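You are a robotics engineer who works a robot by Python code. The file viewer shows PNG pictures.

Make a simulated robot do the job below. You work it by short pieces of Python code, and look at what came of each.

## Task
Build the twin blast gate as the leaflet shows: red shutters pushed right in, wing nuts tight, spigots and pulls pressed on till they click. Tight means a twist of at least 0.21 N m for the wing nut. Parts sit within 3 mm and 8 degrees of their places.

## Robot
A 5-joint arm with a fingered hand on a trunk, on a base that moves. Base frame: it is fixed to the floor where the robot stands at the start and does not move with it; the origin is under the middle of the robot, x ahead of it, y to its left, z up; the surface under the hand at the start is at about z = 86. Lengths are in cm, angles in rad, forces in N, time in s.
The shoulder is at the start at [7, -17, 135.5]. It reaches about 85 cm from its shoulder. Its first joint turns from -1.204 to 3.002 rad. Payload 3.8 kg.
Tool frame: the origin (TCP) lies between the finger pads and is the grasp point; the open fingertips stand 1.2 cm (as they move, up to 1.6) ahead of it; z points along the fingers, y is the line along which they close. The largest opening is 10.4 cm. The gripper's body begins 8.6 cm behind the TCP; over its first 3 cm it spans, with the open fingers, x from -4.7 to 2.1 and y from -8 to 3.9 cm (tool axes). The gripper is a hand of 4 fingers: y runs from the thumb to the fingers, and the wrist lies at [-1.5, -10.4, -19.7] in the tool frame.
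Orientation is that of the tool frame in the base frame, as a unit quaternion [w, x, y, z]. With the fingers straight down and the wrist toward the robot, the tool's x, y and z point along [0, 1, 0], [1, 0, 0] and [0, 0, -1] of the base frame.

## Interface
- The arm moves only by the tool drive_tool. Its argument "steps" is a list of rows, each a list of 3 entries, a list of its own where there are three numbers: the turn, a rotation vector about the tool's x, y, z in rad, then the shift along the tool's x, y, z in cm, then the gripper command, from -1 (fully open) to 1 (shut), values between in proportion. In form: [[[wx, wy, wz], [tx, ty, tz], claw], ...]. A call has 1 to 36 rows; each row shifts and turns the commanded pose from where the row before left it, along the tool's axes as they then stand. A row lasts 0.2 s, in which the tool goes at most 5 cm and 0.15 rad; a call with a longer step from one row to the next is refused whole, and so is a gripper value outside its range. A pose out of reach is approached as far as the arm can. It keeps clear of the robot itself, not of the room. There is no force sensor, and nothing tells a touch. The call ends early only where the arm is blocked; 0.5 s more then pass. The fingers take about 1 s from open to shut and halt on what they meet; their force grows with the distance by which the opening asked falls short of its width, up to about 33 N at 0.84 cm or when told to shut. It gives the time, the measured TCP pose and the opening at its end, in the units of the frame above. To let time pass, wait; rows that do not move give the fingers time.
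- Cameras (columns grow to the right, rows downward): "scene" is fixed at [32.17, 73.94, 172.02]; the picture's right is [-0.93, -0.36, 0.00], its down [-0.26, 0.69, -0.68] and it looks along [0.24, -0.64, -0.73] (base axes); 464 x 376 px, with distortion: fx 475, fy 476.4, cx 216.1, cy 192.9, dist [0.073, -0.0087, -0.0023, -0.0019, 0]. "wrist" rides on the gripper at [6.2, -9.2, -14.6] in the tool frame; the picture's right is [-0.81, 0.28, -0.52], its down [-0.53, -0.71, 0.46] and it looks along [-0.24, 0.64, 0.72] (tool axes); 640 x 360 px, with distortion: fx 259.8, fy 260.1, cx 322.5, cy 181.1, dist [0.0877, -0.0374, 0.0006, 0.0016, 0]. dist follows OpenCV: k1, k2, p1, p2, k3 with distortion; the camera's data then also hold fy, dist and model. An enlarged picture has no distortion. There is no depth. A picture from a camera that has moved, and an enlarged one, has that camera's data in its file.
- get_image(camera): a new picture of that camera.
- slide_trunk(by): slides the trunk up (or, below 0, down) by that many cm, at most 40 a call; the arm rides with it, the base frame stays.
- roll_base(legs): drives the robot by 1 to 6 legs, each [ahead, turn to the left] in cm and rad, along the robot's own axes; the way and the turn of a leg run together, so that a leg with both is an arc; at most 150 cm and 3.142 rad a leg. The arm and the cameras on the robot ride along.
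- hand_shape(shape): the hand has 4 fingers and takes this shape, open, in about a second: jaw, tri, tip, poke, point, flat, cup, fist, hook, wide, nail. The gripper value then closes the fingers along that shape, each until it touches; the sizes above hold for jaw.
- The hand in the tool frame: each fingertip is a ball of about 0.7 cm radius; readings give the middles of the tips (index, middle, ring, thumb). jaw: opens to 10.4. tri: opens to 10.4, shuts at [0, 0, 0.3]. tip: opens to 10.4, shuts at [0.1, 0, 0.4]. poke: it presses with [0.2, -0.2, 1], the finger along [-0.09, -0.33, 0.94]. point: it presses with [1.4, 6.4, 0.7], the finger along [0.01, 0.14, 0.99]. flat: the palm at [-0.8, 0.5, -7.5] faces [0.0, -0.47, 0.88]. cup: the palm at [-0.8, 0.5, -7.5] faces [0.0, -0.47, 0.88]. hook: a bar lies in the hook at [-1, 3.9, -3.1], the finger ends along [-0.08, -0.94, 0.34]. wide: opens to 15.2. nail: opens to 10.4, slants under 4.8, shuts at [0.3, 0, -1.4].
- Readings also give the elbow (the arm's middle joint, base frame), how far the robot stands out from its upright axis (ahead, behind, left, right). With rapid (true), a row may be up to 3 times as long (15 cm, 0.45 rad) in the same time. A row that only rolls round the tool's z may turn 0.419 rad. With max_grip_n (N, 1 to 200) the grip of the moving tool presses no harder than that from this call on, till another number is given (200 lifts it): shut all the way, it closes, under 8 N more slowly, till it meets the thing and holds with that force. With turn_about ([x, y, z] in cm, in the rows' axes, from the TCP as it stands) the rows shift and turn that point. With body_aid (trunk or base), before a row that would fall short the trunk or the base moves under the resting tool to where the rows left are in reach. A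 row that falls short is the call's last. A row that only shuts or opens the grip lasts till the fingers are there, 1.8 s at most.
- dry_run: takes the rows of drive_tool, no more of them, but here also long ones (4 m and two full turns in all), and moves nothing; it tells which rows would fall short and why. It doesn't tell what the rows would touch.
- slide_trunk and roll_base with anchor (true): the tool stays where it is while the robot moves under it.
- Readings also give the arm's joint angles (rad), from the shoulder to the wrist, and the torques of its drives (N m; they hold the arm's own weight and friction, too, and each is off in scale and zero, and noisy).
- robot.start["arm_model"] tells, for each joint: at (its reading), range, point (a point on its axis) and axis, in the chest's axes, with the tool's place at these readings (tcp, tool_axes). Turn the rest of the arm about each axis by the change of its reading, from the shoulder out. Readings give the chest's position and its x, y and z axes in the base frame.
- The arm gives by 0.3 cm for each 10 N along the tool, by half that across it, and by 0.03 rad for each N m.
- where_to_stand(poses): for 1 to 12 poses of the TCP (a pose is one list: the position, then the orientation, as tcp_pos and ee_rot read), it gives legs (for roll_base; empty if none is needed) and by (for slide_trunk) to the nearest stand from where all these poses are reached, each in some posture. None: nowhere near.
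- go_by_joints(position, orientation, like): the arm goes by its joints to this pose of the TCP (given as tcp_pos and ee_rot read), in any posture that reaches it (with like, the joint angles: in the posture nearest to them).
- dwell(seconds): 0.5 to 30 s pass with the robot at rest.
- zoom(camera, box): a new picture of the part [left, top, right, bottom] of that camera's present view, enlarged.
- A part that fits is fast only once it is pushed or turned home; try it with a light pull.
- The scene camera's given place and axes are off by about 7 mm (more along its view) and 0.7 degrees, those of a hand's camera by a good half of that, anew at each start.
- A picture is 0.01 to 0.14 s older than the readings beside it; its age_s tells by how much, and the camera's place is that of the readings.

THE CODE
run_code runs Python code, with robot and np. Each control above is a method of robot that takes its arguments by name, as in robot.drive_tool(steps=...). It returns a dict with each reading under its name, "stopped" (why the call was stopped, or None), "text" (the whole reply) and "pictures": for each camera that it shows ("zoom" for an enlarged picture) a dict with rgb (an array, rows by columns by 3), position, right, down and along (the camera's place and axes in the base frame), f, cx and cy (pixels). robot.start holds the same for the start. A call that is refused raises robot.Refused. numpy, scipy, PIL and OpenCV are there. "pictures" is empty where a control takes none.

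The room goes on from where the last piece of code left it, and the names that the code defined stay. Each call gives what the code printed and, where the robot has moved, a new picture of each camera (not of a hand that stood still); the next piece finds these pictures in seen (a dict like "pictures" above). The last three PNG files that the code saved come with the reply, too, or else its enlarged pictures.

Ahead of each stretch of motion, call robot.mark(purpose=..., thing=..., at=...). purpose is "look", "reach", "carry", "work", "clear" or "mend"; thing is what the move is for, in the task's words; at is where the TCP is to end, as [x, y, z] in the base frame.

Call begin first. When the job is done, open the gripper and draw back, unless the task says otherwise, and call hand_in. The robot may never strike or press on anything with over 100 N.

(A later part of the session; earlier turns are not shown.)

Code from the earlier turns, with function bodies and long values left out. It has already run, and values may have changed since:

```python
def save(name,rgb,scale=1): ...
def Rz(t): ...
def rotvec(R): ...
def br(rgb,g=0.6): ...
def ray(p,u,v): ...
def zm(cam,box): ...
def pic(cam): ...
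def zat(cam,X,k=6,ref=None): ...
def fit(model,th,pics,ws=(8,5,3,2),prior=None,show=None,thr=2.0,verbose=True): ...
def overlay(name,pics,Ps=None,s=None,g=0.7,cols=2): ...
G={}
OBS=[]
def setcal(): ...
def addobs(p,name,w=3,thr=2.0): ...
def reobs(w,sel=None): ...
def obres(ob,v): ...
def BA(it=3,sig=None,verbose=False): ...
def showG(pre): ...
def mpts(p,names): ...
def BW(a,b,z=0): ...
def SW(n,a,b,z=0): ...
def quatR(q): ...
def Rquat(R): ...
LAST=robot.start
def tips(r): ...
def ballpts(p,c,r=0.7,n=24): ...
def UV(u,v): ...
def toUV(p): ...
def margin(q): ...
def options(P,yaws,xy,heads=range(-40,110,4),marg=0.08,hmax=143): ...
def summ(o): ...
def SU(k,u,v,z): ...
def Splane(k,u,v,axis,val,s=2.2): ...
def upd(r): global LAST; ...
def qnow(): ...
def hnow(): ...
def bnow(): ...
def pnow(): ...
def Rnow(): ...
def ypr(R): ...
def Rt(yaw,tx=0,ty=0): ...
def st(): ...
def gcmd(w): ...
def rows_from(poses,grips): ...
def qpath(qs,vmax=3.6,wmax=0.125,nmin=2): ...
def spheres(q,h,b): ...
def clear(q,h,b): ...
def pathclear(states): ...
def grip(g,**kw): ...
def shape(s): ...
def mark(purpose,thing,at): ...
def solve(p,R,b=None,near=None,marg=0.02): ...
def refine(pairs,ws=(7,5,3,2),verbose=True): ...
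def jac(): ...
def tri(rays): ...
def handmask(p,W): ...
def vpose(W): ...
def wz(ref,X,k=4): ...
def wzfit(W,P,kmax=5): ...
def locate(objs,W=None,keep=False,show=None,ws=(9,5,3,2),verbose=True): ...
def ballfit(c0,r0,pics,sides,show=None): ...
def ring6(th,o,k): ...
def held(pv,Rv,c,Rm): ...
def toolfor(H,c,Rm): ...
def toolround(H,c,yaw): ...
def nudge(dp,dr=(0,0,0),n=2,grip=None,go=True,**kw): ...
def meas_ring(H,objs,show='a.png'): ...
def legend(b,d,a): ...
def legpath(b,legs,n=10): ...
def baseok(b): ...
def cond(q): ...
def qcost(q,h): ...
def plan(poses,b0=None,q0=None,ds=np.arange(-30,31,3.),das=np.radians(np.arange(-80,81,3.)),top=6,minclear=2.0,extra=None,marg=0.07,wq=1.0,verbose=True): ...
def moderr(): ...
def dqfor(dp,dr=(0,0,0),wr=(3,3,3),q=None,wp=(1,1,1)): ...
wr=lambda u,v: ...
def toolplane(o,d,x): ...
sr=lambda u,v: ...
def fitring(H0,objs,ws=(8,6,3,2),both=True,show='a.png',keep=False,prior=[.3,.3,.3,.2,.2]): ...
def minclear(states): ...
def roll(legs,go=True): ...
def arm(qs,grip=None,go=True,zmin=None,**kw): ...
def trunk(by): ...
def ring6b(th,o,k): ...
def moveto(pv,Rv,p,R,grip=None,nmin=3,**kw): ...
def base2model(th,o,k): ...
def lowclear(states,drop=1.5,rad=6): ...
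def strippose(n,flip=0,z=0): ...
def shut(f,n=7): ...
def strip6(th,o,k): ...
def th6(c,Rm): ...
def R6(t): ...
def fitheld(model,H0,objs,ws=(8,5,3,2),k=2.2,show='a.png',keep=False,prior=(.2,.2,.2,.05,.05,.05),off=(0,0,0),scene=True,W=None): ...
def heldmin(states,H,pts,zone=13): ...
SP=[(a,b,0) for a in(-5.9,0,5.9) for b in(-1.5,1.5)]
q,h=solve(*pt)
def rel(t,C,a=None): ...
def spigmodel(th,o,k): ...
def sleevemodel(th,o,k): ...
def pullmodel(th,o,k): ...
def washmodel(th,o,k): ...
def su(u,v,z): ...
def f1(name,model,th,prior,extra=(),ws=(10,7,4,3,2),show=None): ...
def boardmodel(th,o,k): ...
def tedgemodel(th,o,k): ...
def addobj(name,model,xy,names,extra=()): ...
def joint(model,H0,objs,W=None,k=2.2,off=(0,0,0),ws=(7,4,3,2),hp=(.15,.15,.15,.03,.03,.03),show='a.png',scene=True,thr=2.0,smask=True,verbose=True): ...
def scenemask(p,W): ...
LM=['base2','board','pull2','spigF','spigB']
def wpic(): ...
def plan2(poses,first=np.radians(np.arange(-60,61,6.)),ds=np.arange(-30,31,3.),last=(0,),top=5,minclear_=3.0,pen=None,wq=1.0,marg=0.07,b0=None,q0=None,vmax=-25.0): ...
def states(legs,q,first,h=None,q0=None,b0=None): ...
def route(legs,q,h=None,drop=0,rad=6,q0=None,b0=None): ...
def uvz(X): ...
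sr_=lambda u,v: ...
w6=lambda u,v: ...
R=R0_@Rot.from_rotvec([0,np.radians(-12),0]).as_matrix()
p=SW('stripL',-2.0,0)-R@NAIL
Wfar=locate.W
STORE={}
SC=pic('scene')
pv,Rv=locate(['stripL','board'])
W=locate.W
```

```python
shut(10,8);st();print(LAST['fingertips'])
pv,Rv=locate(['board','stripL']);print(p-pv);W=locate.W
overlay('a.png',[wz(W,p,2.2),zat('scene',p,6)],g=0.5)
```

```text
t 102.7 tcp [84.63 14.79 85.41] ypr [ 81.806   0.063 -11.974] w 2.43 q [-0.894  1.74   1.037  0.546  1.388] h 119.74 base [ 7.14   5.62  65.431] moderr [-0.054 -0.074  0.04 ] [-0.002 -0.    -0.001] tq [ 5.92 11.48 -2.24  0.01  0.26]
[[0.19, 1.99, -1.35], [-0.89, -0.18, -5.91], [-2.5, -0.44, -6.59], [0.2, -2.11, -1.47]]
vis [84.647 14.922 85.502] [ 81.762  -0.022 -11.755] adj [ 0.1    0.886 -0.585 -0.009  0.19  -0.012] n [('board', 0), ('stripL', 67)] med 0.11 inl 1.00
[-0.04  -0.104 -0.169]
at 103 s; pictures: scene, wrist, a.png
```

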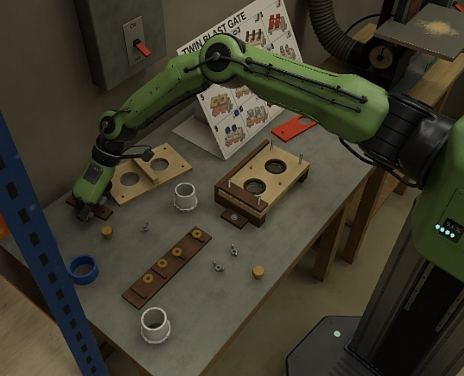

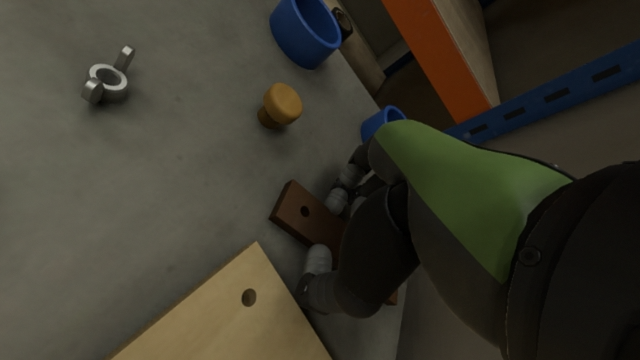

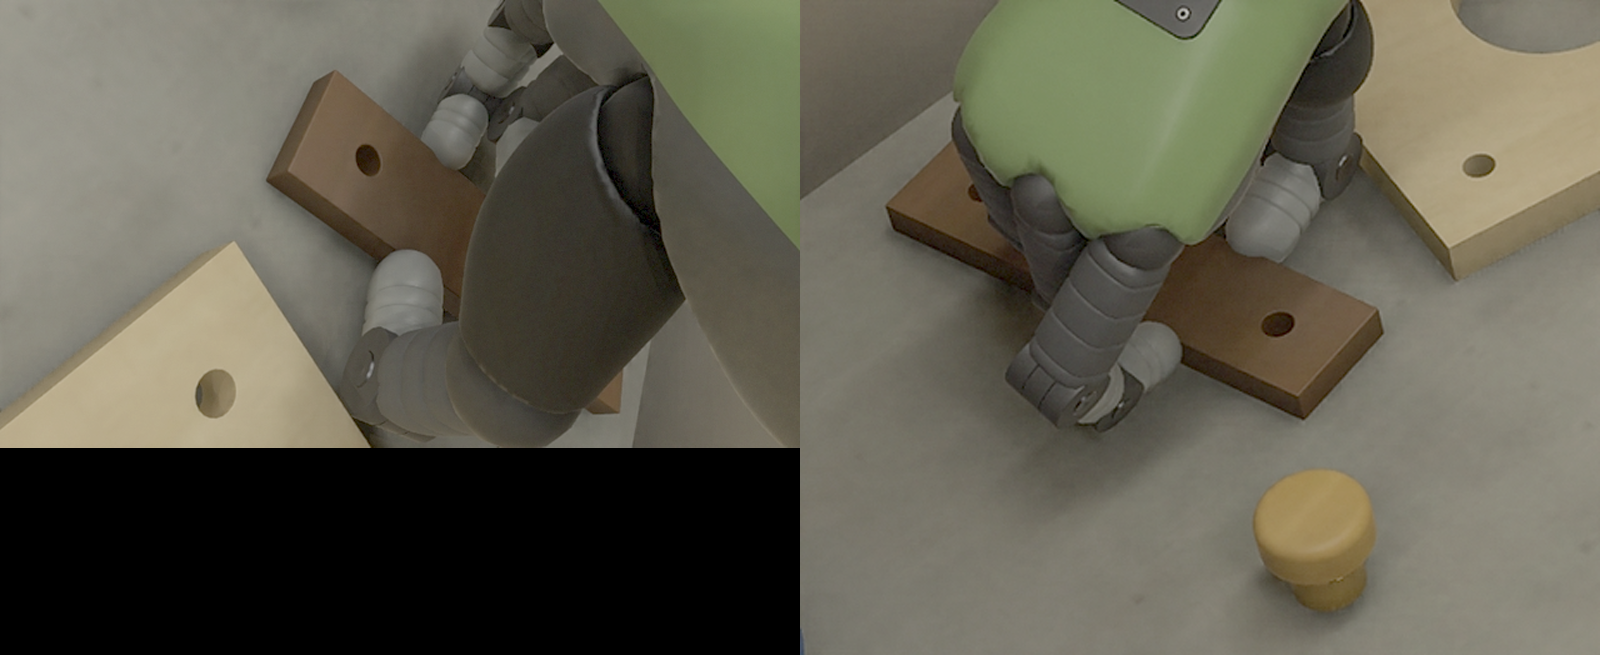

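```python
H=held(pv,Rv,SW('stripL',0,0),Rz(G['stripLa']));C=BW(0,0,0);pt=toolfor(H,C,Rz(G['ba']))
r2=plan([pt],top=8,ds=np.arange(-16,1,2.),das=np.radians(np.arange(-40,-10,2.)),extra=lambda o:o[5]<132)
for x in r2[:5]:
    hh=x[5]+5.2;route([(x[1],x[2])],x[4],h=hh);S_=states([(x[1],x[2])],x[4],'arm',hh);print('   ',hh,heldmin(S_,H,SP,12.5),heldmin(S_,H,SP,200))
```

```text
c 3.25 d -4 a -32 pose 0 [ 72.  -0. -12.] [-0.949  1.531  2.278 -0.457  0.871] h 132.0 uv [  6. -28.] hd 33 cond [0.9 4.9] clear 15.8 leaflet
c 3.30 d -6 a -30 pose 0 [ 72.  -0. -12.] [-0.936  1.554  2.272 -0.471  0.924] h 131.6 uv [  4. -29.] hd 35 cond [0.8 4.9] clear 15.8 leaflet
c 3.34 d -8 a -28 pose 0 [ 72.  -0. -12.] [-0.924  1.579  2.264 -0.485  0.978] h 131.3 uv [  2. -29.] hd 37 cond [0.8 5. ] clear 15.8 leaflet
c 3.36 d -10 a -26 pose 0 [ 72.  -0. -12.] [-0.914  1.604  2.255 -0.497  1.032] h 130.9 uv [ -0. -30.] hd 39 cond [0.8 5. ] clear 15.8 leaflet
c 3.37 d -12 a -24 pose 0 [ 72.  -0. -12.] [-0.905  1.631  2.245 -0.507  1.087] h 130.6 uv [ -2. -30.] hd 41 cond [0.8 5.1] clear 15.8 leaflet
c 3.38 d -14 a -20 pose 0 [ 72.  -0. -12.] [-0.907  1.57   2.21  -0.516  1.082] h 131.7 uv [ -4. -31.] hd 45 cond [0.8 5. ] clear 15.8 leaflet
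c 3.41 d -14 a -22 pose 0 [ 72.  -0. -12.] [-0.898  1.658  2.233 -0.516  1.143] h 130.3 uv [ -4. -31.] hd 43 cond [0.8 5.1] clear 15.8 leaflet
c 3.43 d -16 a -18 pose 0 [ 72.  -0. -12.] [-0.901  1.598  2.2   -0.527  1.138] h 131.4 uv [ -6. -31.] hd 47 cond [0.8 5.1] clear 15.8 leaflet
roll first: -4.6 lever (-1.1, 'asm') | arm first: 2.7 swbox (1.5, 'asm') | z end 95.7
    137.18309588792874 96.04 93.36
roll first: -4.6 lever (-1.0, 'asm') | arm first: 2.7 swbox (1.5, 'asm') | z end 95.7
    136.8269922631109 96.04 93.47
roll first: -4.6 lever (-0.9, 'asm') | arm first: 2.7 swbox (1.5, 'asm') | z end 95.7
    136.4759798283424 96.04 93.59
roll first: -4.5 leaflet (-0.8, 'asm') | arm first: 2.7 swbox (1.5, 'asm') | z end 95.7
    136.13353601151888 96.04 93.72
roll first: -4.6 lever (-0.7, 'asm') | arm first: 2.7 swbox (1.5, 'asm') | z end 95.7
    135.80302081433499 96.04 93.86
at 103 s; pictures: none, as the robot has not moved
```

```python
x=r2[0]
mark('carry','spacer strip',pt[0])
trunk(137.4-hnow());st()
assert LAST['grip_width']>2.2
arm(x[4],vmax=3.2,zmin=92.5);roll([(x[1],x[2])]);st()
pv,Rv,t,H=joint(strip6,H,LM,off=(1.5,0,0),ws=(10,7,4,3,2));print(*rel(t,C))
```

```text
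t 105.3 tcp [ 84.77  14.71 102.99] ypr [ 81.806   0.063 -11.974] w 2.33 q [-0.895  1.738  1.04   0.543  1.386] h 137.48 base [ 7.23   5.57  65.431] moderr [ 0.079 -0.044  0.023] [-0.001 -0.001 -0.001] tq [ 6.6  11.79 -3.11  0.05  0.3 ]
t 110.9 tcp [47.72 -5.39 95.98] ypr [ 71.829   0.042 -12.098] w 2.46 q [-0.948  1.531  2.279 -0.463  0.866] h 137.54 base [ 4.69   2.64  33.286] moderr [-0.047 -0.058 -0.069] [ 0.002  0.    -0.   ] tq [3.14 7.24 2.89 0.2  0.28]
hand [47.583 -5.396 96.026] [ 71.941   0.167 -12.215] adj [-0.557 -2.71  -1.017 -0.148  0.043 -0.104] | hold [-1.81  -0.074  0.032] moved [0.037 0.031 0.013] [-0.346  1.572 -2.156]
  fit [('base2', 151, 0.23), ('board', 165, 0.14), ('pull2', 59, 0.65), ('spigF', 126, 0.5)] [(71, 0.34), (130, 0.34)]
off(a,b,z) [ 0.039 -0.181  5.544] tilt [-0.318  1.109] yaw 2.19
at 111 s; pictures: scene, wrist, a.png
```

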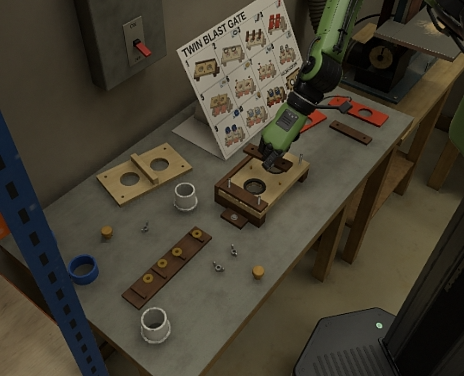

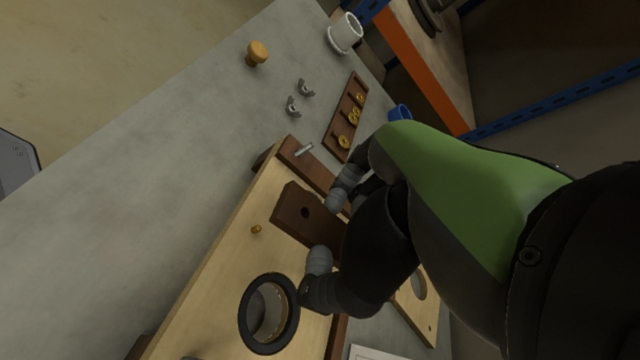

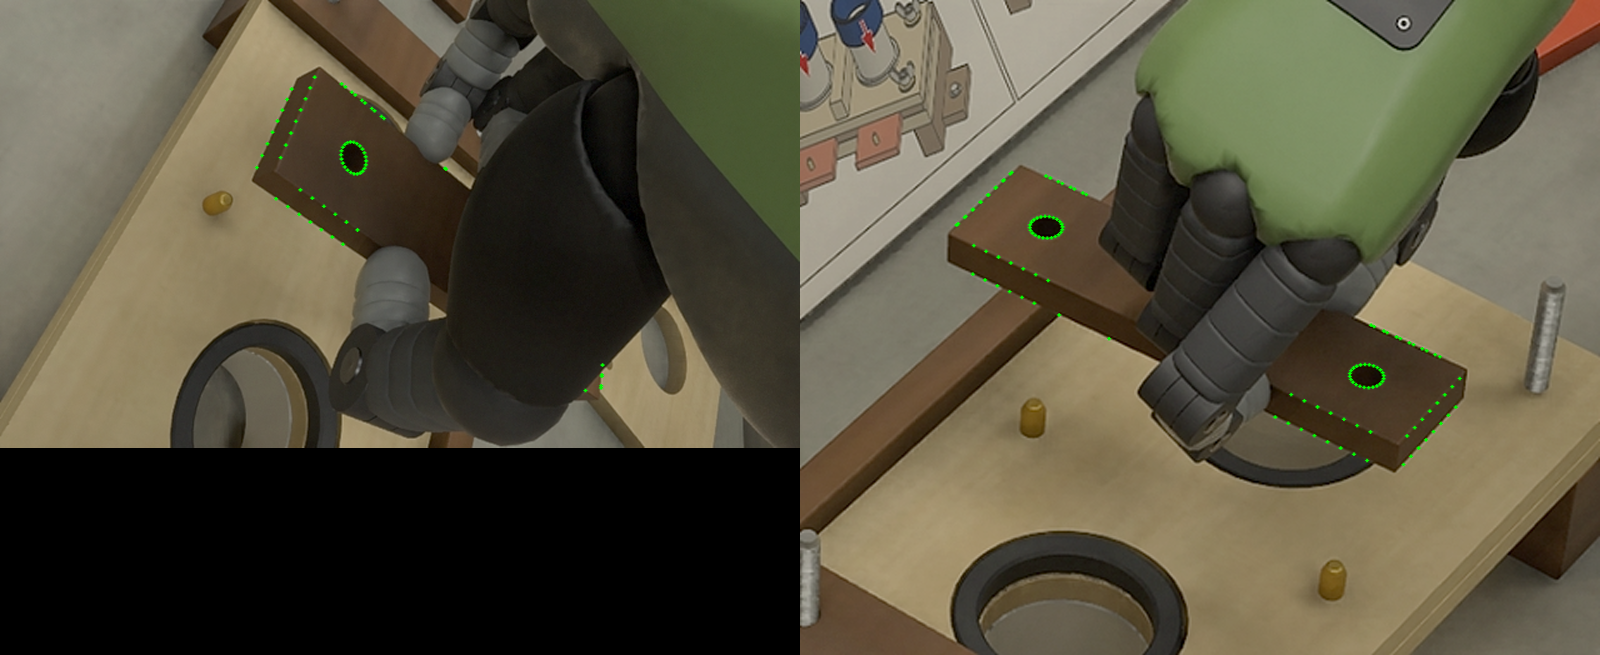

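```python
p,R=toolfor(H,C,Rz(G['ba']))
dz=moveto(pv,Rv,p,R);trunk(dz+1.3);st()
pv,Rv,t,H=joint(strip6,H,LM,off=(1.5,0,0),hp=(.05,.05,.05,.01,.01,.01));print(*rel(t,C))
```

```text
t 112.9 tcp [47.59 -5.05 91.75] ypr [ 70.065  -0.117 -13.277] w 2.46 q [-0.932  1.504  2.313 -0.524  0.857] h 132.78 base [ 4.62   2.37  33.312] moderr [-0.055  0.227 -0.098] [-0.002 -0.    -0.001] tq [3.15 6.7  2.46 0.35 0.22]
hand [47.531 -5.164 91.76 ] [ 70.081  -0.231 -13.315] adj [-0.403 -2.61   2.079 -0.119 -0.047 -0.082] | hold [-1.826 -0.032  0.086] moved [-0.016  0.042  0.055] [ 0.019  0.05  -0.068]
  fit [('base2', 106, 0.27), ('board', 167, 0.24), ('pull2', 59, 0.78), ('spigF', 85, 0.61)] [(70, 0.2), (116, 0.38)]
off(a,b,z) [-0.063  0.005  1.262] tilt [0.048 0.057] yaw 0.39
at 113 s; pictures: scene, wrist, a.png
```

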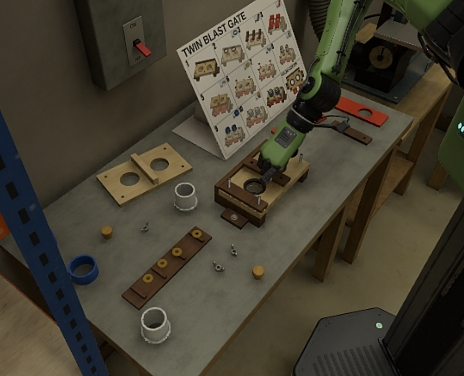

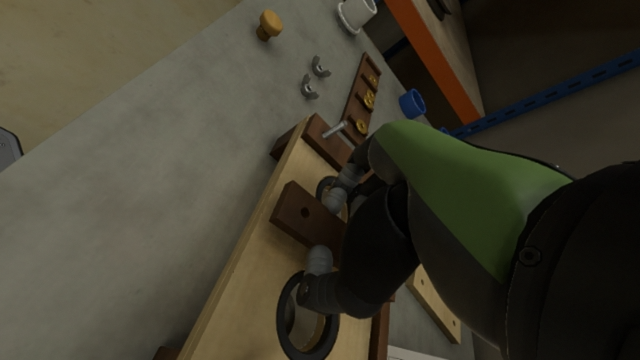

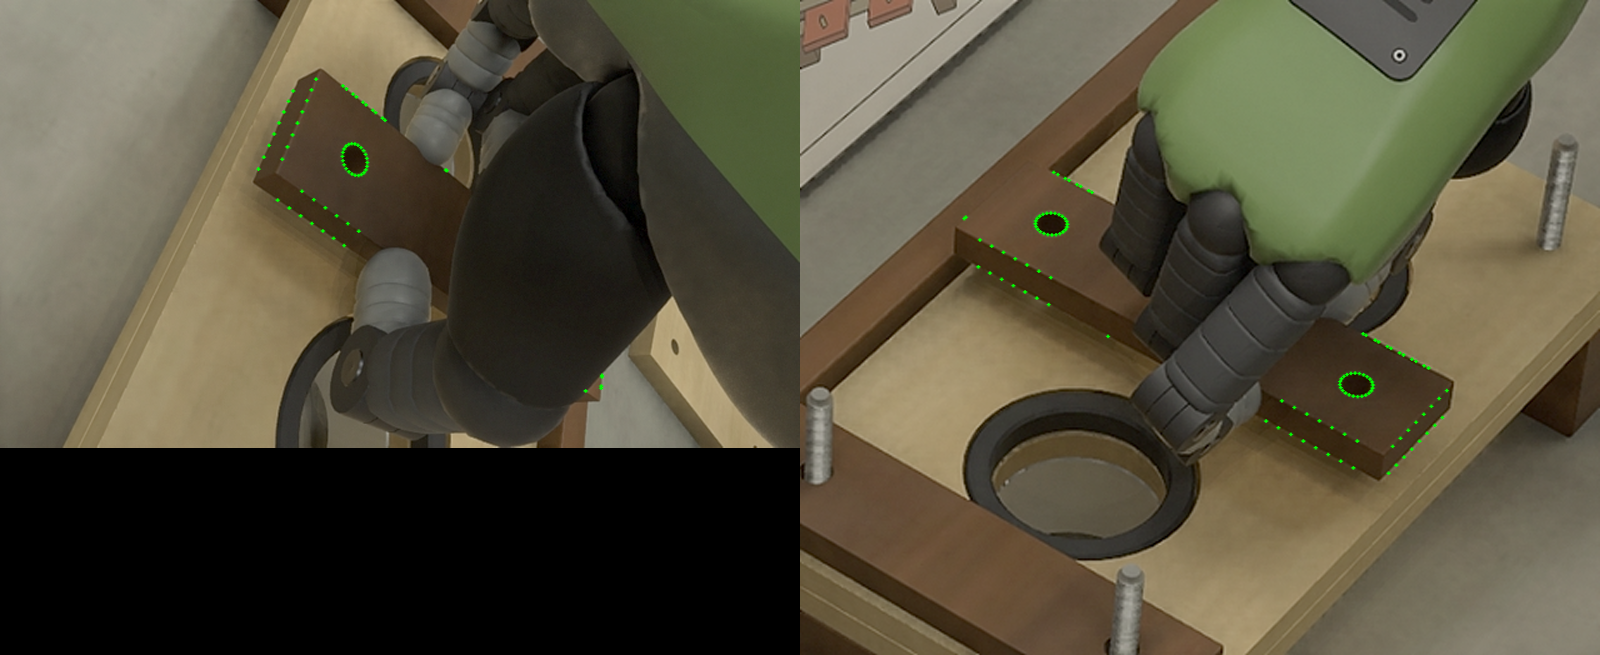

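```python
trunk(-1.2);st()
pv,Rv,t,H2=joint(strip6,H,LM,off=(1.5,0,0),hp=(.1,.1,.1,.02,.02,.02));print(*rel(t,C))
if t[2]-C[2]<0.25:
    mark('clear','spacer strip',pnow()+[0,0,6])
    grip(gcmd(4.1))
p,R=strippose('stripR',0,-0.55)
if abs(ypr(R)[0]-69)>20: p,R=strippose('stripR',1,-0.55)
res=plan([(p,R)],top=6,ds=np.arange(-20,11,2.),das=np.radians(np.arange(-60,-10,2.)))
for o in res[:4]: route([(o[1],o[2])],o[4],h=hnow()+6)
```

```text
t 113.8 tcp [47.73 -5.14 90.68] ypr [ 70.065  -0.117 -13.277] w 2.49 q [-0.932  1.503  2.311 -0.522  0.857] h 131.67 base [ 4.55   2.55  33.312] moderr [ 0.127 -0.013 -0.021] [-0.002 -0.     0.   ] tq [2.94 6.48 2.5  0.42 0.23]
hand [47.542 -5.249 90.583] [ 70.07   -0.225 -13.296] adj [-0.854 -2.567  0.217  0.005  0.021 -0.108] | hold [-1.827 -0.037 -0.025] moved [-0.001 -0.005 -0.112] [ 0.65  -1.193  0.551]
  fit [('base2', 86, 0.28), ('board', 159, 0.2), ('pull2', 57, 0.65), ('spigF', 77, 0.47)] [(65, 0.44), (89, 0.7)]
off(a,b,z) [-0.052 -0.077  0.194] tilt [-0.511 -1.093] yaw -0.31
c 3.08 d 0 a -48 pose 0 [69.  0.  0.] [-0.942  2.179  1.908  0.48   0.931] h 120.7 uv [  6. -28.] hd -15 cond [1.1 3.2] clear 11.0 sandbelt
c 3.11 d -6 a -40 pose 0 [69.  0.  0.] [-0.947  2.107  1.833  0.483  0.988] h 121.5 uv [  3. -33.] hd -7 cond [1.1 2.9] clear 11.1 sandbelt
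c 3.16 d -12 a -32 pose 0 [69.  0.  0.] [-0.948  2.037  1.763  0.481  1.046] h 122.2 uv [ -1. -38.] hd 1 cond [1.  2.9] clear 11.0 sandbelt
c 3.20 d -4 a -42 pose 0 [69.  0.  0.] [-0.959  2.113  1.852  0.476  0.957] h 121.8 uv [  4. -32.] hd -9 cond [1.  2.9] clear 10.9 sandbelt
c 3.21 d -18 a -24 pose 0 [69.  0.  0.] [-0.948  1.971  1.697  0.473  1.105] h 123.0 uv [ -6. -42.] hd 9 cond [1.  2.9] clear 10.7 sandbelt
c 3.22 d -2 a -46 pose 0 [69.  0.  0.] [-0.929  2.173  1.889  0.49   0.962] h 120.2 uv [  5. -30.] hd -13 cond [1.2 3.2] clear 11.3 sandbelt
roll first: 10.4 sandbelt (2.5, 'asm') | arm first: 11.3 sandbelt (2.5, 'asm') | z end 102.3
roll first: 10.2 sandbelt (2.5, 'asm') | arm first: 11.2 sandbelt (2.5, 'asm') | z end 101.5
roll first: 9.9 sandbelt (2.5, 'asm') | arm first: 11.0 sandbelt (2.2, 'asm') | z end 100.7
roll first: 10.2 sandbelt (2.5, 'asm') | arm first: 11.2 sandbelt (2.5, 'asm') | z end 101.1
at 115 s; pictures: scene, wrist, a.png
```

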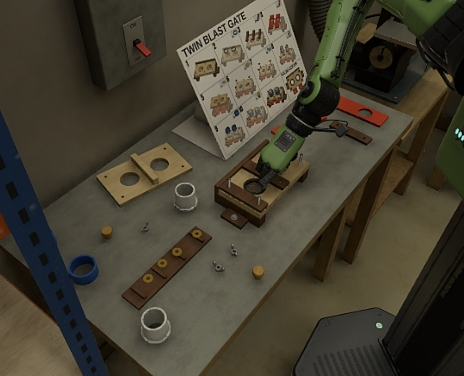

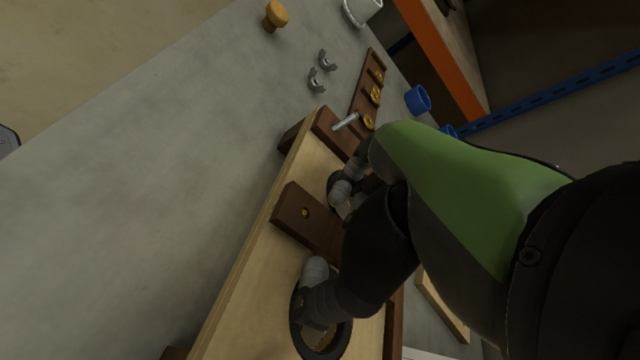

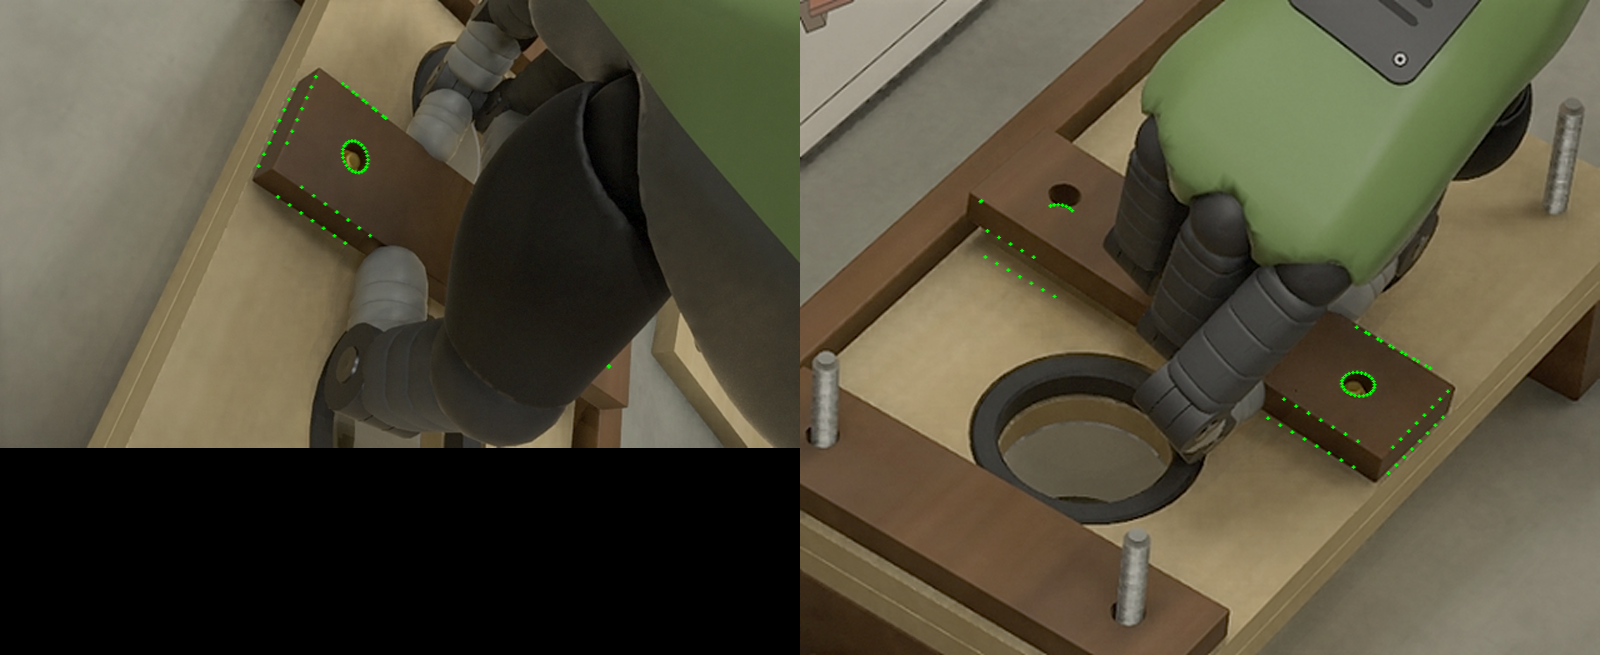

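```python
ps=[zat('scene',C+[2,0,1],6)]
t0=np.r_[C+[0,0,0.35],0,-0.08,G['ba']]
t0[3:5]=Rz(G['ba'])[:2,:2]@[0,-0.08]
W=wpic();ps[0]['mask']=scenemask(ps[0],W)
t=fit(strip6,t0,ps,ws=(8,5,3,2),prior=[.1,.1,.3,.1,.1,.05],show='a.png');print(*rel(t,C))
save('b.png',br(ps[0]['rgb'][60:260,60:320],0.5),5)
```

```text
fit [49.137 -5.98  91.142 -0.059 -0.003 -0.376] n 97 med 0.45 inl 0.74
off(a,b,z) [-0.079 -0.182  0.308] tilt [-3.175 -1.197] yaw -3.63
at 115 s; pictures: a.png, b.png
```

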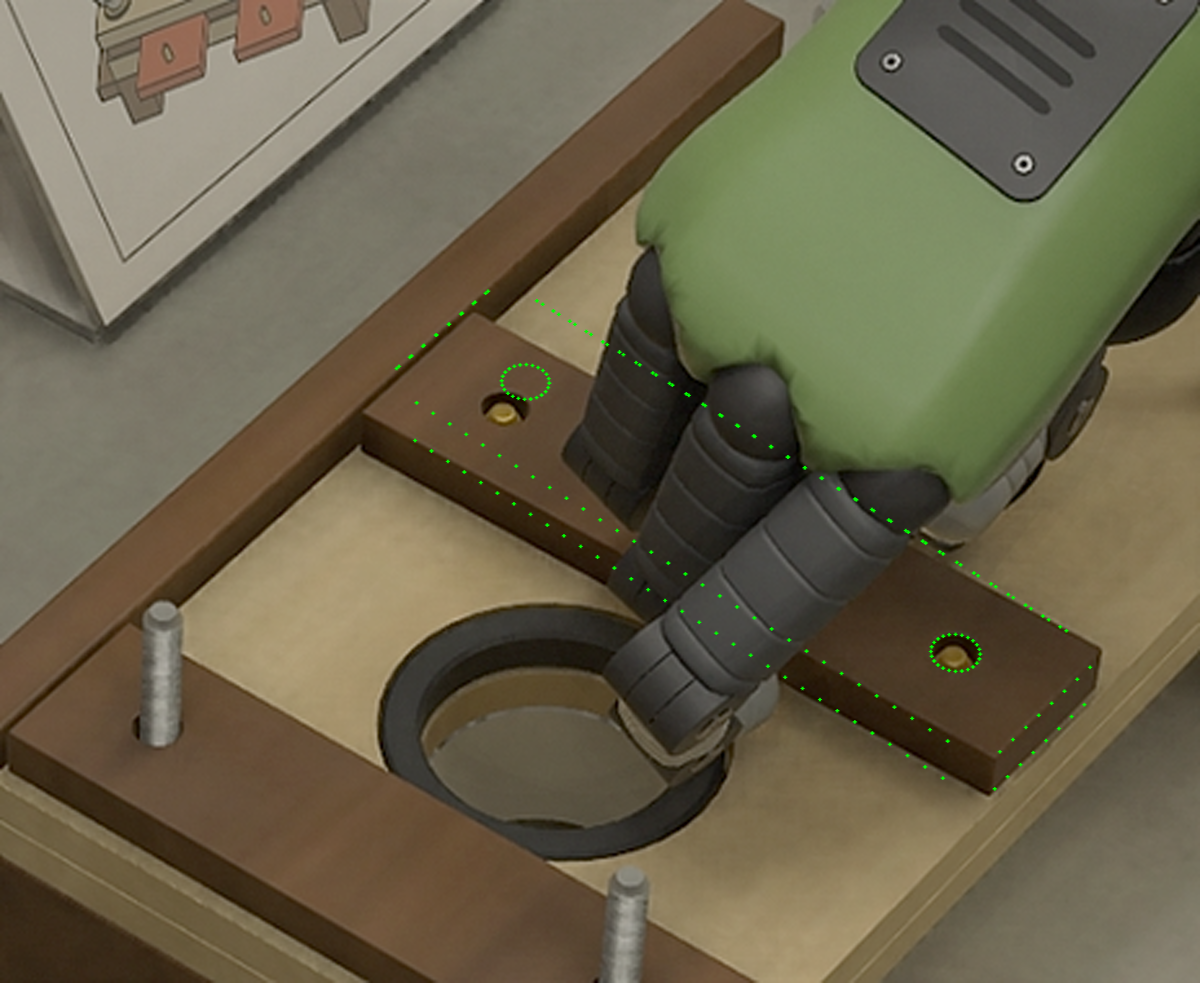

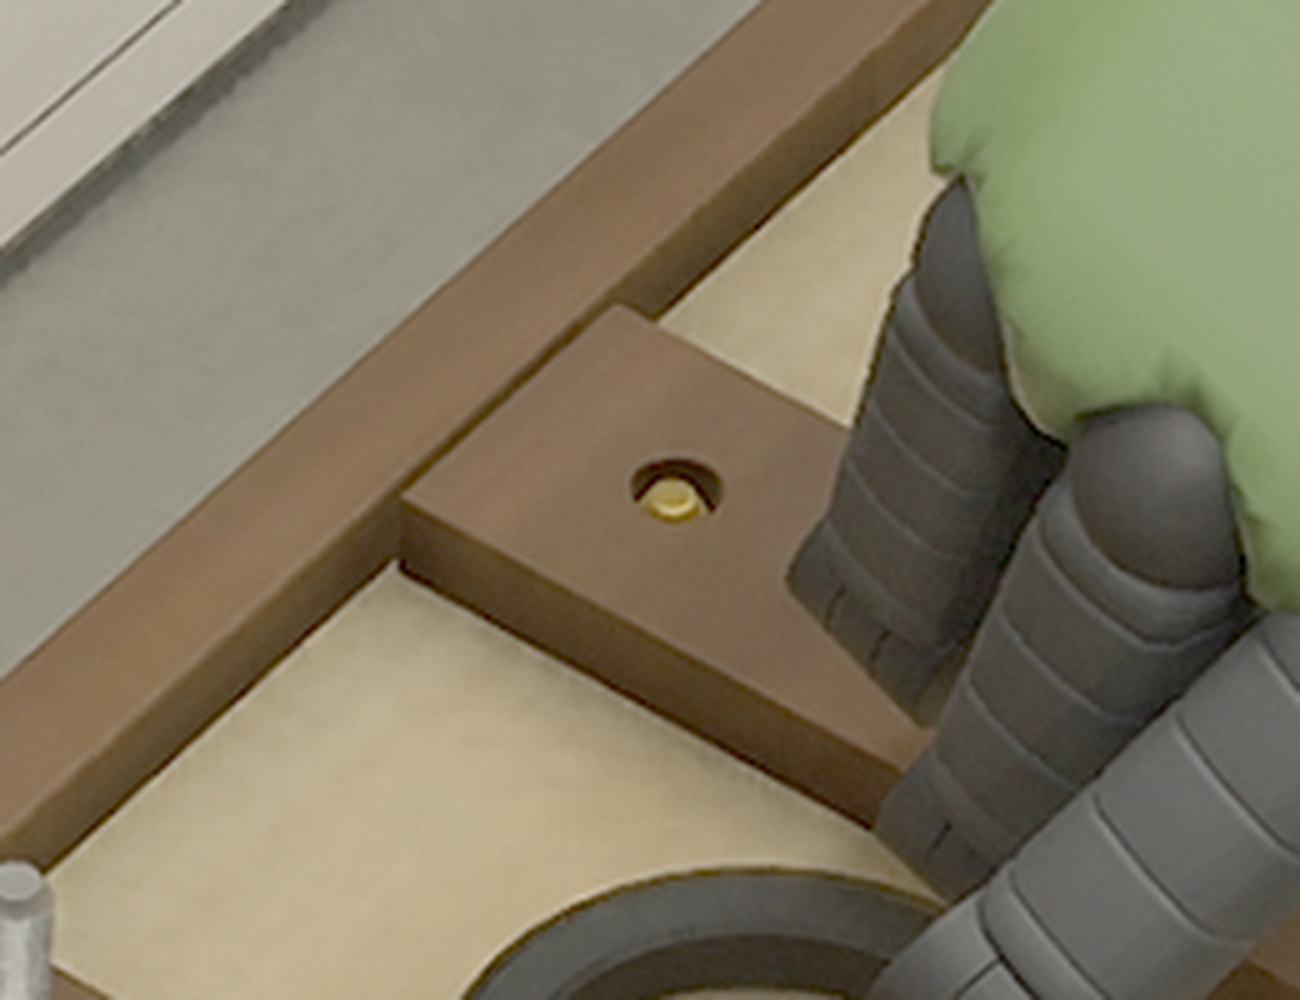

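```python
trunk(5.5)
mark('reach','spacer strip',p)
o=res[1];roll([(o[1],o[2])])
q,h=solve(p,R);arm(q,zmin=94.5);st()
pv,Rv=locate(['stripR','shutA','shutB','base2'],keep=True,show='a.png');print(p-pv,np.degrees(rotvec(R@Rv.T)),LAST['fingertips'])
```

```text
t 120.4 tcp [ 33.26 -34.74 100.5 ] ypr [69.267  0.133  0.092] w 4.15 q [-0.953  2.105  1.838  0.473  0.986] h 137.03 base [-1.27   1.13  -6.396] moderr [ 0.037 -0.059 -0.089] [ 0.001 -0.     0.001] tq [ 9.31  6.12 -0.51  0.41  0.28]
vis [ 33.133 -34.733 100.448] [69.202  0.135  0.175] adj [ 0.662 -1.406 -0.328  0.03  -0.088 -0.043] n [('stripR', 176), ('shutA', 24), ('shutB', 25), ('base2', 222)] med 0.17 inl 0.95
[  0.259  -0.096 -15.137] [ 0.064 -0.211 -0.149] [[0.14, 2.85, -1.42], [-0.88, -0.36, -4.69], [-2.49, -0.79, -5.55], [0.21, -2.82, -1.49]]
at 120 s; pictures: scene, wrist, a.png
```

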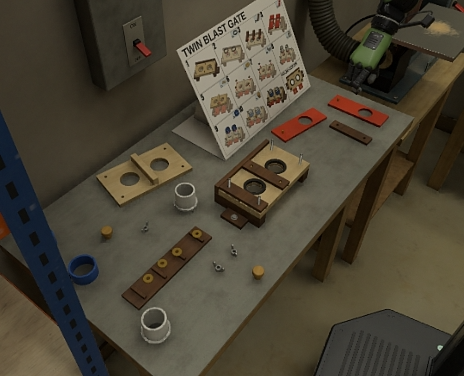

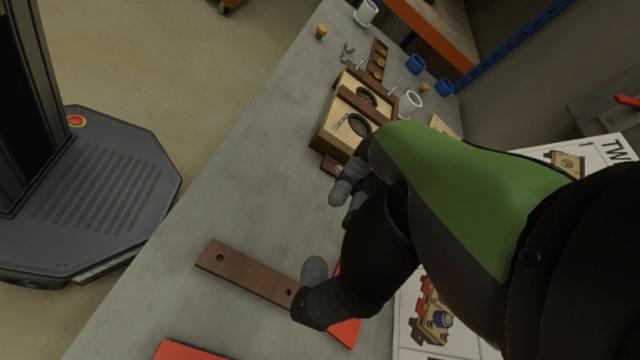

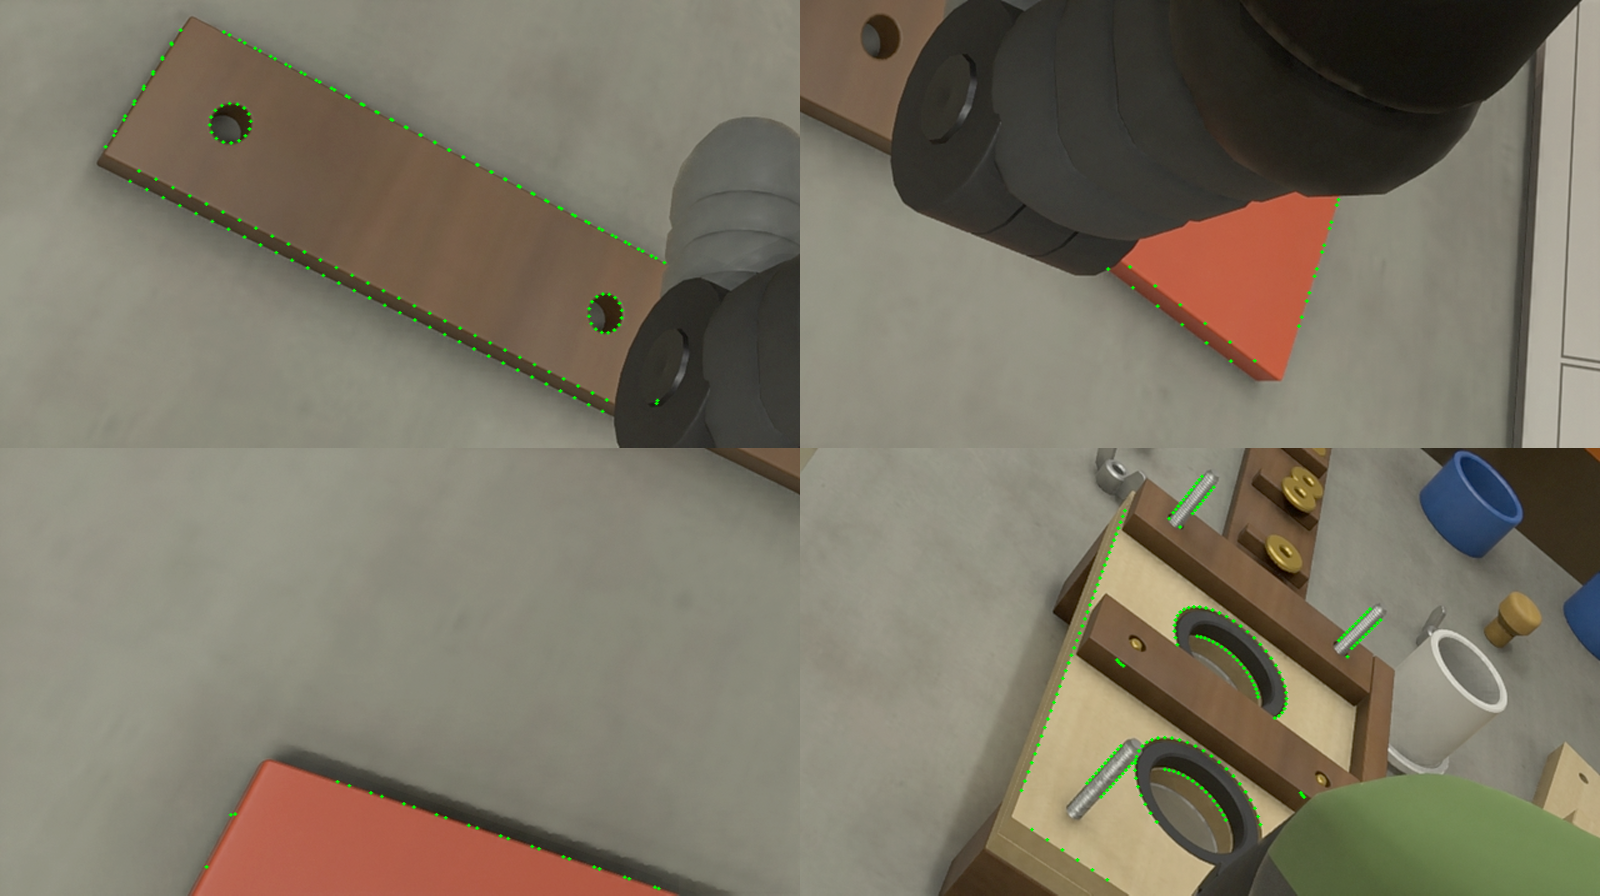

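```python
trunk(p[2]-pv[2]);st()
pv,Rv=locate(['stripR','base2']);print(p-pv)
assert np.linalg.norm((Rv.T@(p-pv))[1:])<0.4
H=held(pv,Rv,SW('stripR',0,0),Rz(G['stripRa']))
shut(10);st();print(LAST['fingertips'])
C=BW(0,-G['b_sb'],0);pt=toolfor(H,C,Rz(G['ba']));print(ypr(pt[1]))
r2=plan([pt],top=5,ds=np.arange(-6,16,2.),das=np.radians(np.arange(10,50,2.)))
for x in r2[:4]:
    hh=x[5]+4.7;route([(x[1],x[2])],x[4],h=hh);print('   ',hh,[(heldmin(states([(x[1],x[2])],x[4],f,hh),H,SP,12.5),heldmin(states([(x[1],x[2])],x[4],f,hh),H,SP,200)) for f in('roll','arm')])
```

```text
t 122.7 tcp [ 33.3  -34.72  85.37] ypr [69.021  0.113 -0.021] w 4.15 q [-0.951  2.105  1.838  0.475  0.988] h 121.64 base [-1.25   1.16  -6.396] moderr [ 0.017 -0.098  0.093] [-0.001 -0.002 -0.002] tq [ 8.93  6.29 -0.35  0.28  0.17]
vis [ 33.203 -34.743  85.388] [69.06   0.153  0.213] adj [ 1.328 -0.14   0.993  0.017 -0.043  0.047] n [('stripR', 97), ('base2', 219)] med 0.27 inl 0.96
[ 0.189 -0.086 -0.077]
t 124.6 tcp [ 33.28 -34.74  85.36] ypr [68.909  0.113 -0.021] w 2.39 q [-0.951  2.103  1.838  0.475  0.988] h 121.64 base [-1.27   1.13  -6.396] moderr [ 0.042 -0.082  0.101] [-0.002 -0.002 -0.003] tq [ 9.38  6.39 -0.29  0.36  0.22]
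[[0.32, 1.87, -1.36], [-0.9, -0.29, -5.46], [-2.54, -0.62, -6.38], [0.33, -2.1, -1.6]]
[72.068  0.153  0.213]
c 1.43 d 0 a 30 pose 0 [72.  0.  0.] [-0.937  1.902  1.945  0.123  1.211] h 129.6 uv [  2. -33.] hd 24 cond [0.8 3. ] clear 12.4 leaflet
c 1.49 d 2 a 28 pose 0 [72.  0.  0.] [-0.939  1.916  2.004  0.083  1.194] h 129.3 uv [  3. -31.] hd 22 cond [0.8 3.1] clear 12.4 leaflet
c 1.54 d 0 a 28 pose 0 [72.  0.  0.] [-0.909  1.964  1.967  0.13   1.249] h 127.9 uv [  2. -33.] hd 22 cond [0.9 3.1] clear 12.4 leaflet
c 1.55 d -2 a 32 pose 0 [72.  0.  0.] [-0.936  1.89   1.887  0.162  1.228] h 129.7 uv [  2. -35.] hd 26 cond [0.8 2.9] clear 12.4 leaflet
c 1.57 d 4 a 26 pose 0 [72.  0.  0.] [-0.939  1.93   2.063  0.043  1.178] h 129.0 uv [  4. -30.] hd 20 cond [0.8 3.3] clear 12.4 leaflet
roll first: 10.9 sandbelt (0.9, 'asm') | arm first: 10.2 sandbelt (0.9, 'asm') | z end 95.1
    134.25162684562534 [(95.54, 95.54), (95.54, 95.54)]
roll first: 10.8 sandbelt (0.9, 'asm') | arm first: 10.0 sandbelt (0.9, 'asm') | z end 95.1
    134.00840101013253 [(95.54, 95.54), (95.54, 95.54)]
roll first: 10.8 sandbelt (0.9, 'asm') | arm first: 10.4 sandbelt (0.9, 'asm') | z end 95.1
    132.61379975155998 [(95.54, 95.54), (95.54, 95.54)]
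roll first: 11.0 sandbelt (0.9, 'asm') | arm first: 10.4 sandbelt (0.9, 'asm') | z end 95.1
    134.4163363292733 [(95.54, 95.54), (95.54, 95.54)]
at 125 s; pictures: scene, wrist, 509_zoom.png, 510_zoom.png
```

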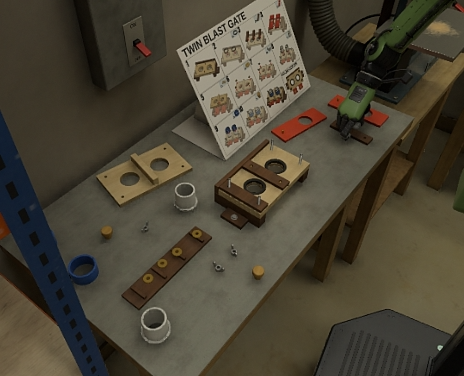

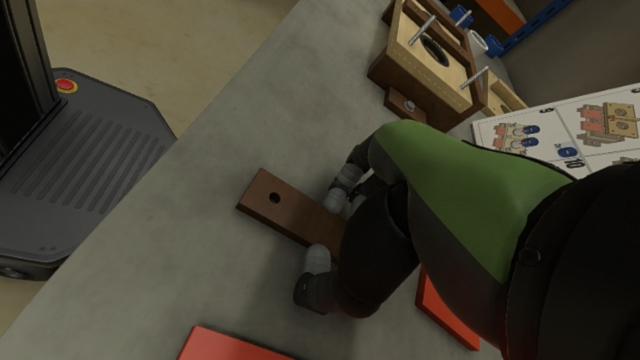

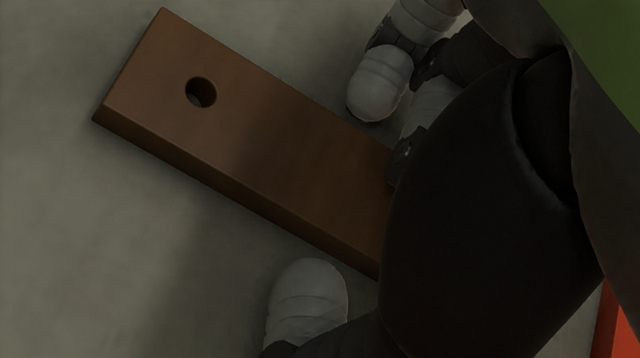

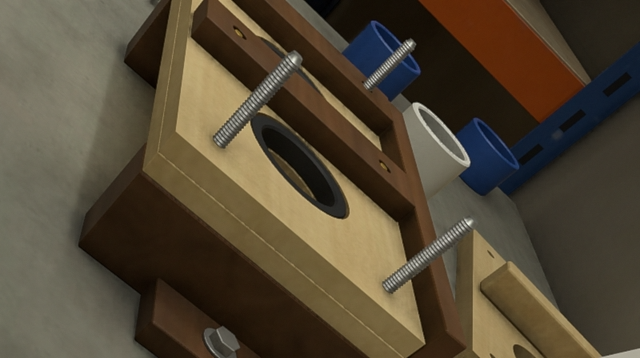

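```python
mark('carry','spacer strip',pt[0])
trunk(134.4-hnow());assert LAST['grip_width']>2.2
pv,Rv,t,H=joint(strip6,H,['shutA','shutB','base2'],off=(2.5,0,0),ws=(10,7,4,3,2),show=None)
pt=toolfor(H,C,Rz(G['ba']))
roll([(0,np.radians(30))])
q,h=solve(*pt);print(h,hnow());assert hnow()-h>4.0;arm(q);st()
pv,Rv,t,H=joint(strip6,H,LM,off=(2.5,0,0),hp=(.05,.05,.05,.01,.01,.01));print(*rel(t,C))
```

```text
hand [ 33.135 -34.771  97.957] [69.036  0.066  0.283] adj [-0.575  0.332  1.733 -0.096  0.045 -0.067] | hold [-0.05  -0.157 -0.482] moved [ 0.105 -0.143 -0.008] [ 1.004  0.487 -0.255]
  fit [('shutA', 31, 0.25), ('shutB', 26, 0.2), ('base2', 226, 0.26)] [(86, 0.15), (105, 0.24)]
129.3918662528412 134.48
t 130.3 tcp [ 46.74 -13.96  95.56] ypr [71.586 -0.752 -0.342] w 2.34 q [-0.927  1.885  1.95   0.115  1.201] h 134.51 base [-1.3    1.14  23.653] moderr [ 0.173 -0.034  0.106] [ 0.002 -0.002 -0.001] tq [7.99 7.3  0.45 0.2  0.2 ]
hand [ 46.615 -13.985  95.593] [71.668 -0.645 -0.366] adj [-1.341 -1.699 -0.833 -0.05  -0.021  0.006] | hold [-0.105 -0.144 -0.472] moved [-0.055  0.013  0.009] [-0.008  0.046 -0.084]
  fit [('base2', 154, 0.39), ('board', 200, 0.17), ('pull2', 60, 1.05), ('spigF', 125, 0.44)] [(86, 0.31), (98, 0.31)]
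off(a,b,z) [ 0.089 -0.012  5.23 ] tilt [-0.199 -0.047] yaw -0.06
at 130 s; pictures: scene, wrist, a.png
```

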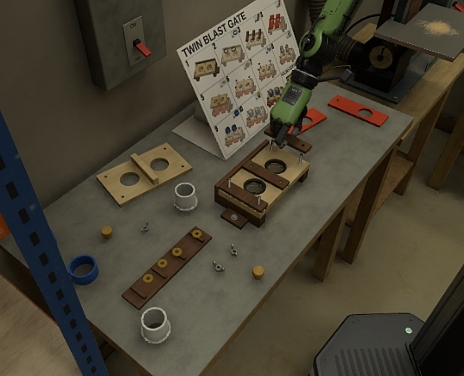

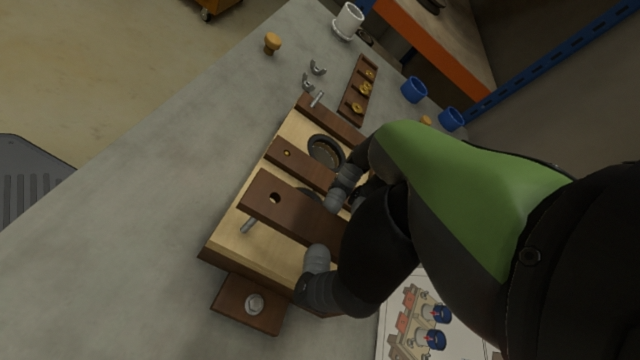

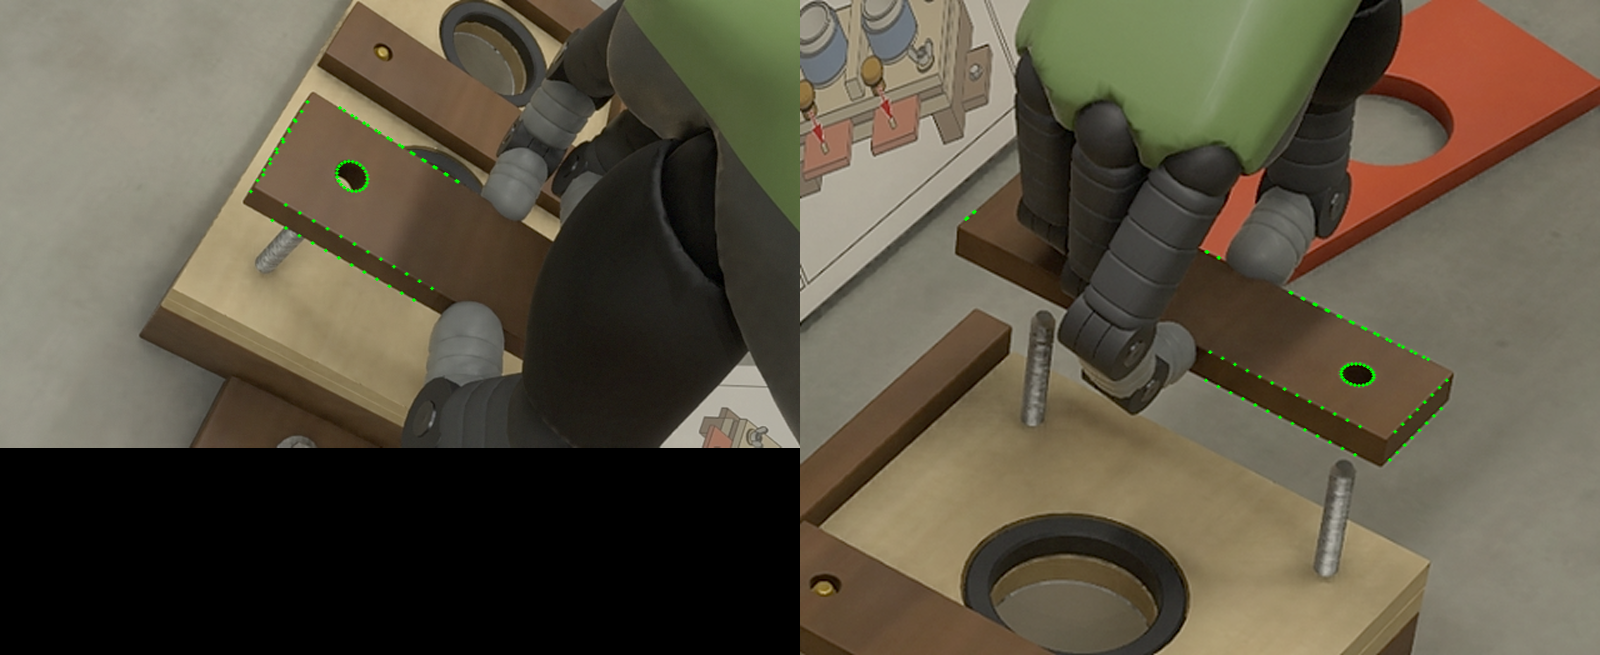

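```python
OBS.extend([o for o in locate.obs if o['ok'].sum()>8]);BA(2);showG(['c','zt','bx','by','bz','ba'])
C=BW(0,-G['b_sb'],0)
pv,Rv,t,H=joint(strip6,H,LM,W=joint.W,off=(2.5,0,0),hp=(.05,.05,.05,.01,.01,.01),show=None);print(*rel(t,C))
p,R=toolfor(H,C,Rz(G['ba']))
dz=moveto(pv,Rv,p,R,nmin=2);trunk(dz+2.5);st()
pv,Rv,t,H2=joint(strip6,H,LM,off=(2.5,0,0),hp=(.05,.05,.05,.01,.01,.01));print(*rel(t,C))
```

```text
cs0=-0.0012(0.0004) cw0=-0.0015(0.0007) cs1=-0.0001(0.0007) cw1=0.0074(0.0007) cs2=-0.0006(0.0007) cw2=0.0045(0.0008) cs3=0.7328(0.0852) cw3=0.1254(0.0567) cs4=-0.0559(0.0794) cw4=-0.3239(0.0523) cs5=0.5462(0.1192) cw5=-0.2279(0.0682) zt=85.8808(0.0871) bx=49.2575(0.0379) by=-5.8494(0.0382) bz=90.8485(0.0865) ba=-0.3140(0.0010)
hand [ 46.609 -13.994  95.603] [71.687 -0.652 -0.327] adj [-1.005 -1.089 -0.479 -0.056 -0.03   0.015] | hold [-0.085 -0.16  -0.476] moved [ 0.02  -0.016 -0.004] [ 0.044 -0.033  0.024]
  fit [('base2', 153, 0.35), ('board', 200, 0.11), ('pull2', 60, 0.55), ('spigF', 125, 0.37)] [(86, 0.29), (96, 0.23)]
off(a,b,z) [ 0.078 -0.022  5.229] tilt [-0.235 -0.04 ] yaw -0.01
t 131.9 tcp [ 46.66 -13.89  92.79] ypr [71.584 -1.168 -0.043] w 2.35 q [-0.923  1.88   1.948  0.124  1.201] h 131.8 base [-1.16   1.17  23.648] moderr [-0.051 -0.069 -0.061] [ 0.002 -0.001 -0.001] tq [8.03 8.22 0.24 0.4  0.29]
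hand [ 46.56  -13.901  92.754] [71.743 -1.032 -0.021] adj [ 1.021 -1.643  1.059 -0.007  0.011  0.056] | hold [-0.128 -0.199 -0.477] moved [-0.043 -0.039 -0.002] [-0.773 -2.     0.019]
  fit [('base2', 135, 0.32), ('board', 190, 0.1), ('pull2', 60, 0.54), ('spigF', 85, 0.4)] [(88, 0.33), (98, 0.3)]
off(a,b,z) [0.049 0.009 2.379] tilt [ 0.909 -1.74 ] yaw -0.0
at 132 s; pictures: scene, wrist, a.png
```

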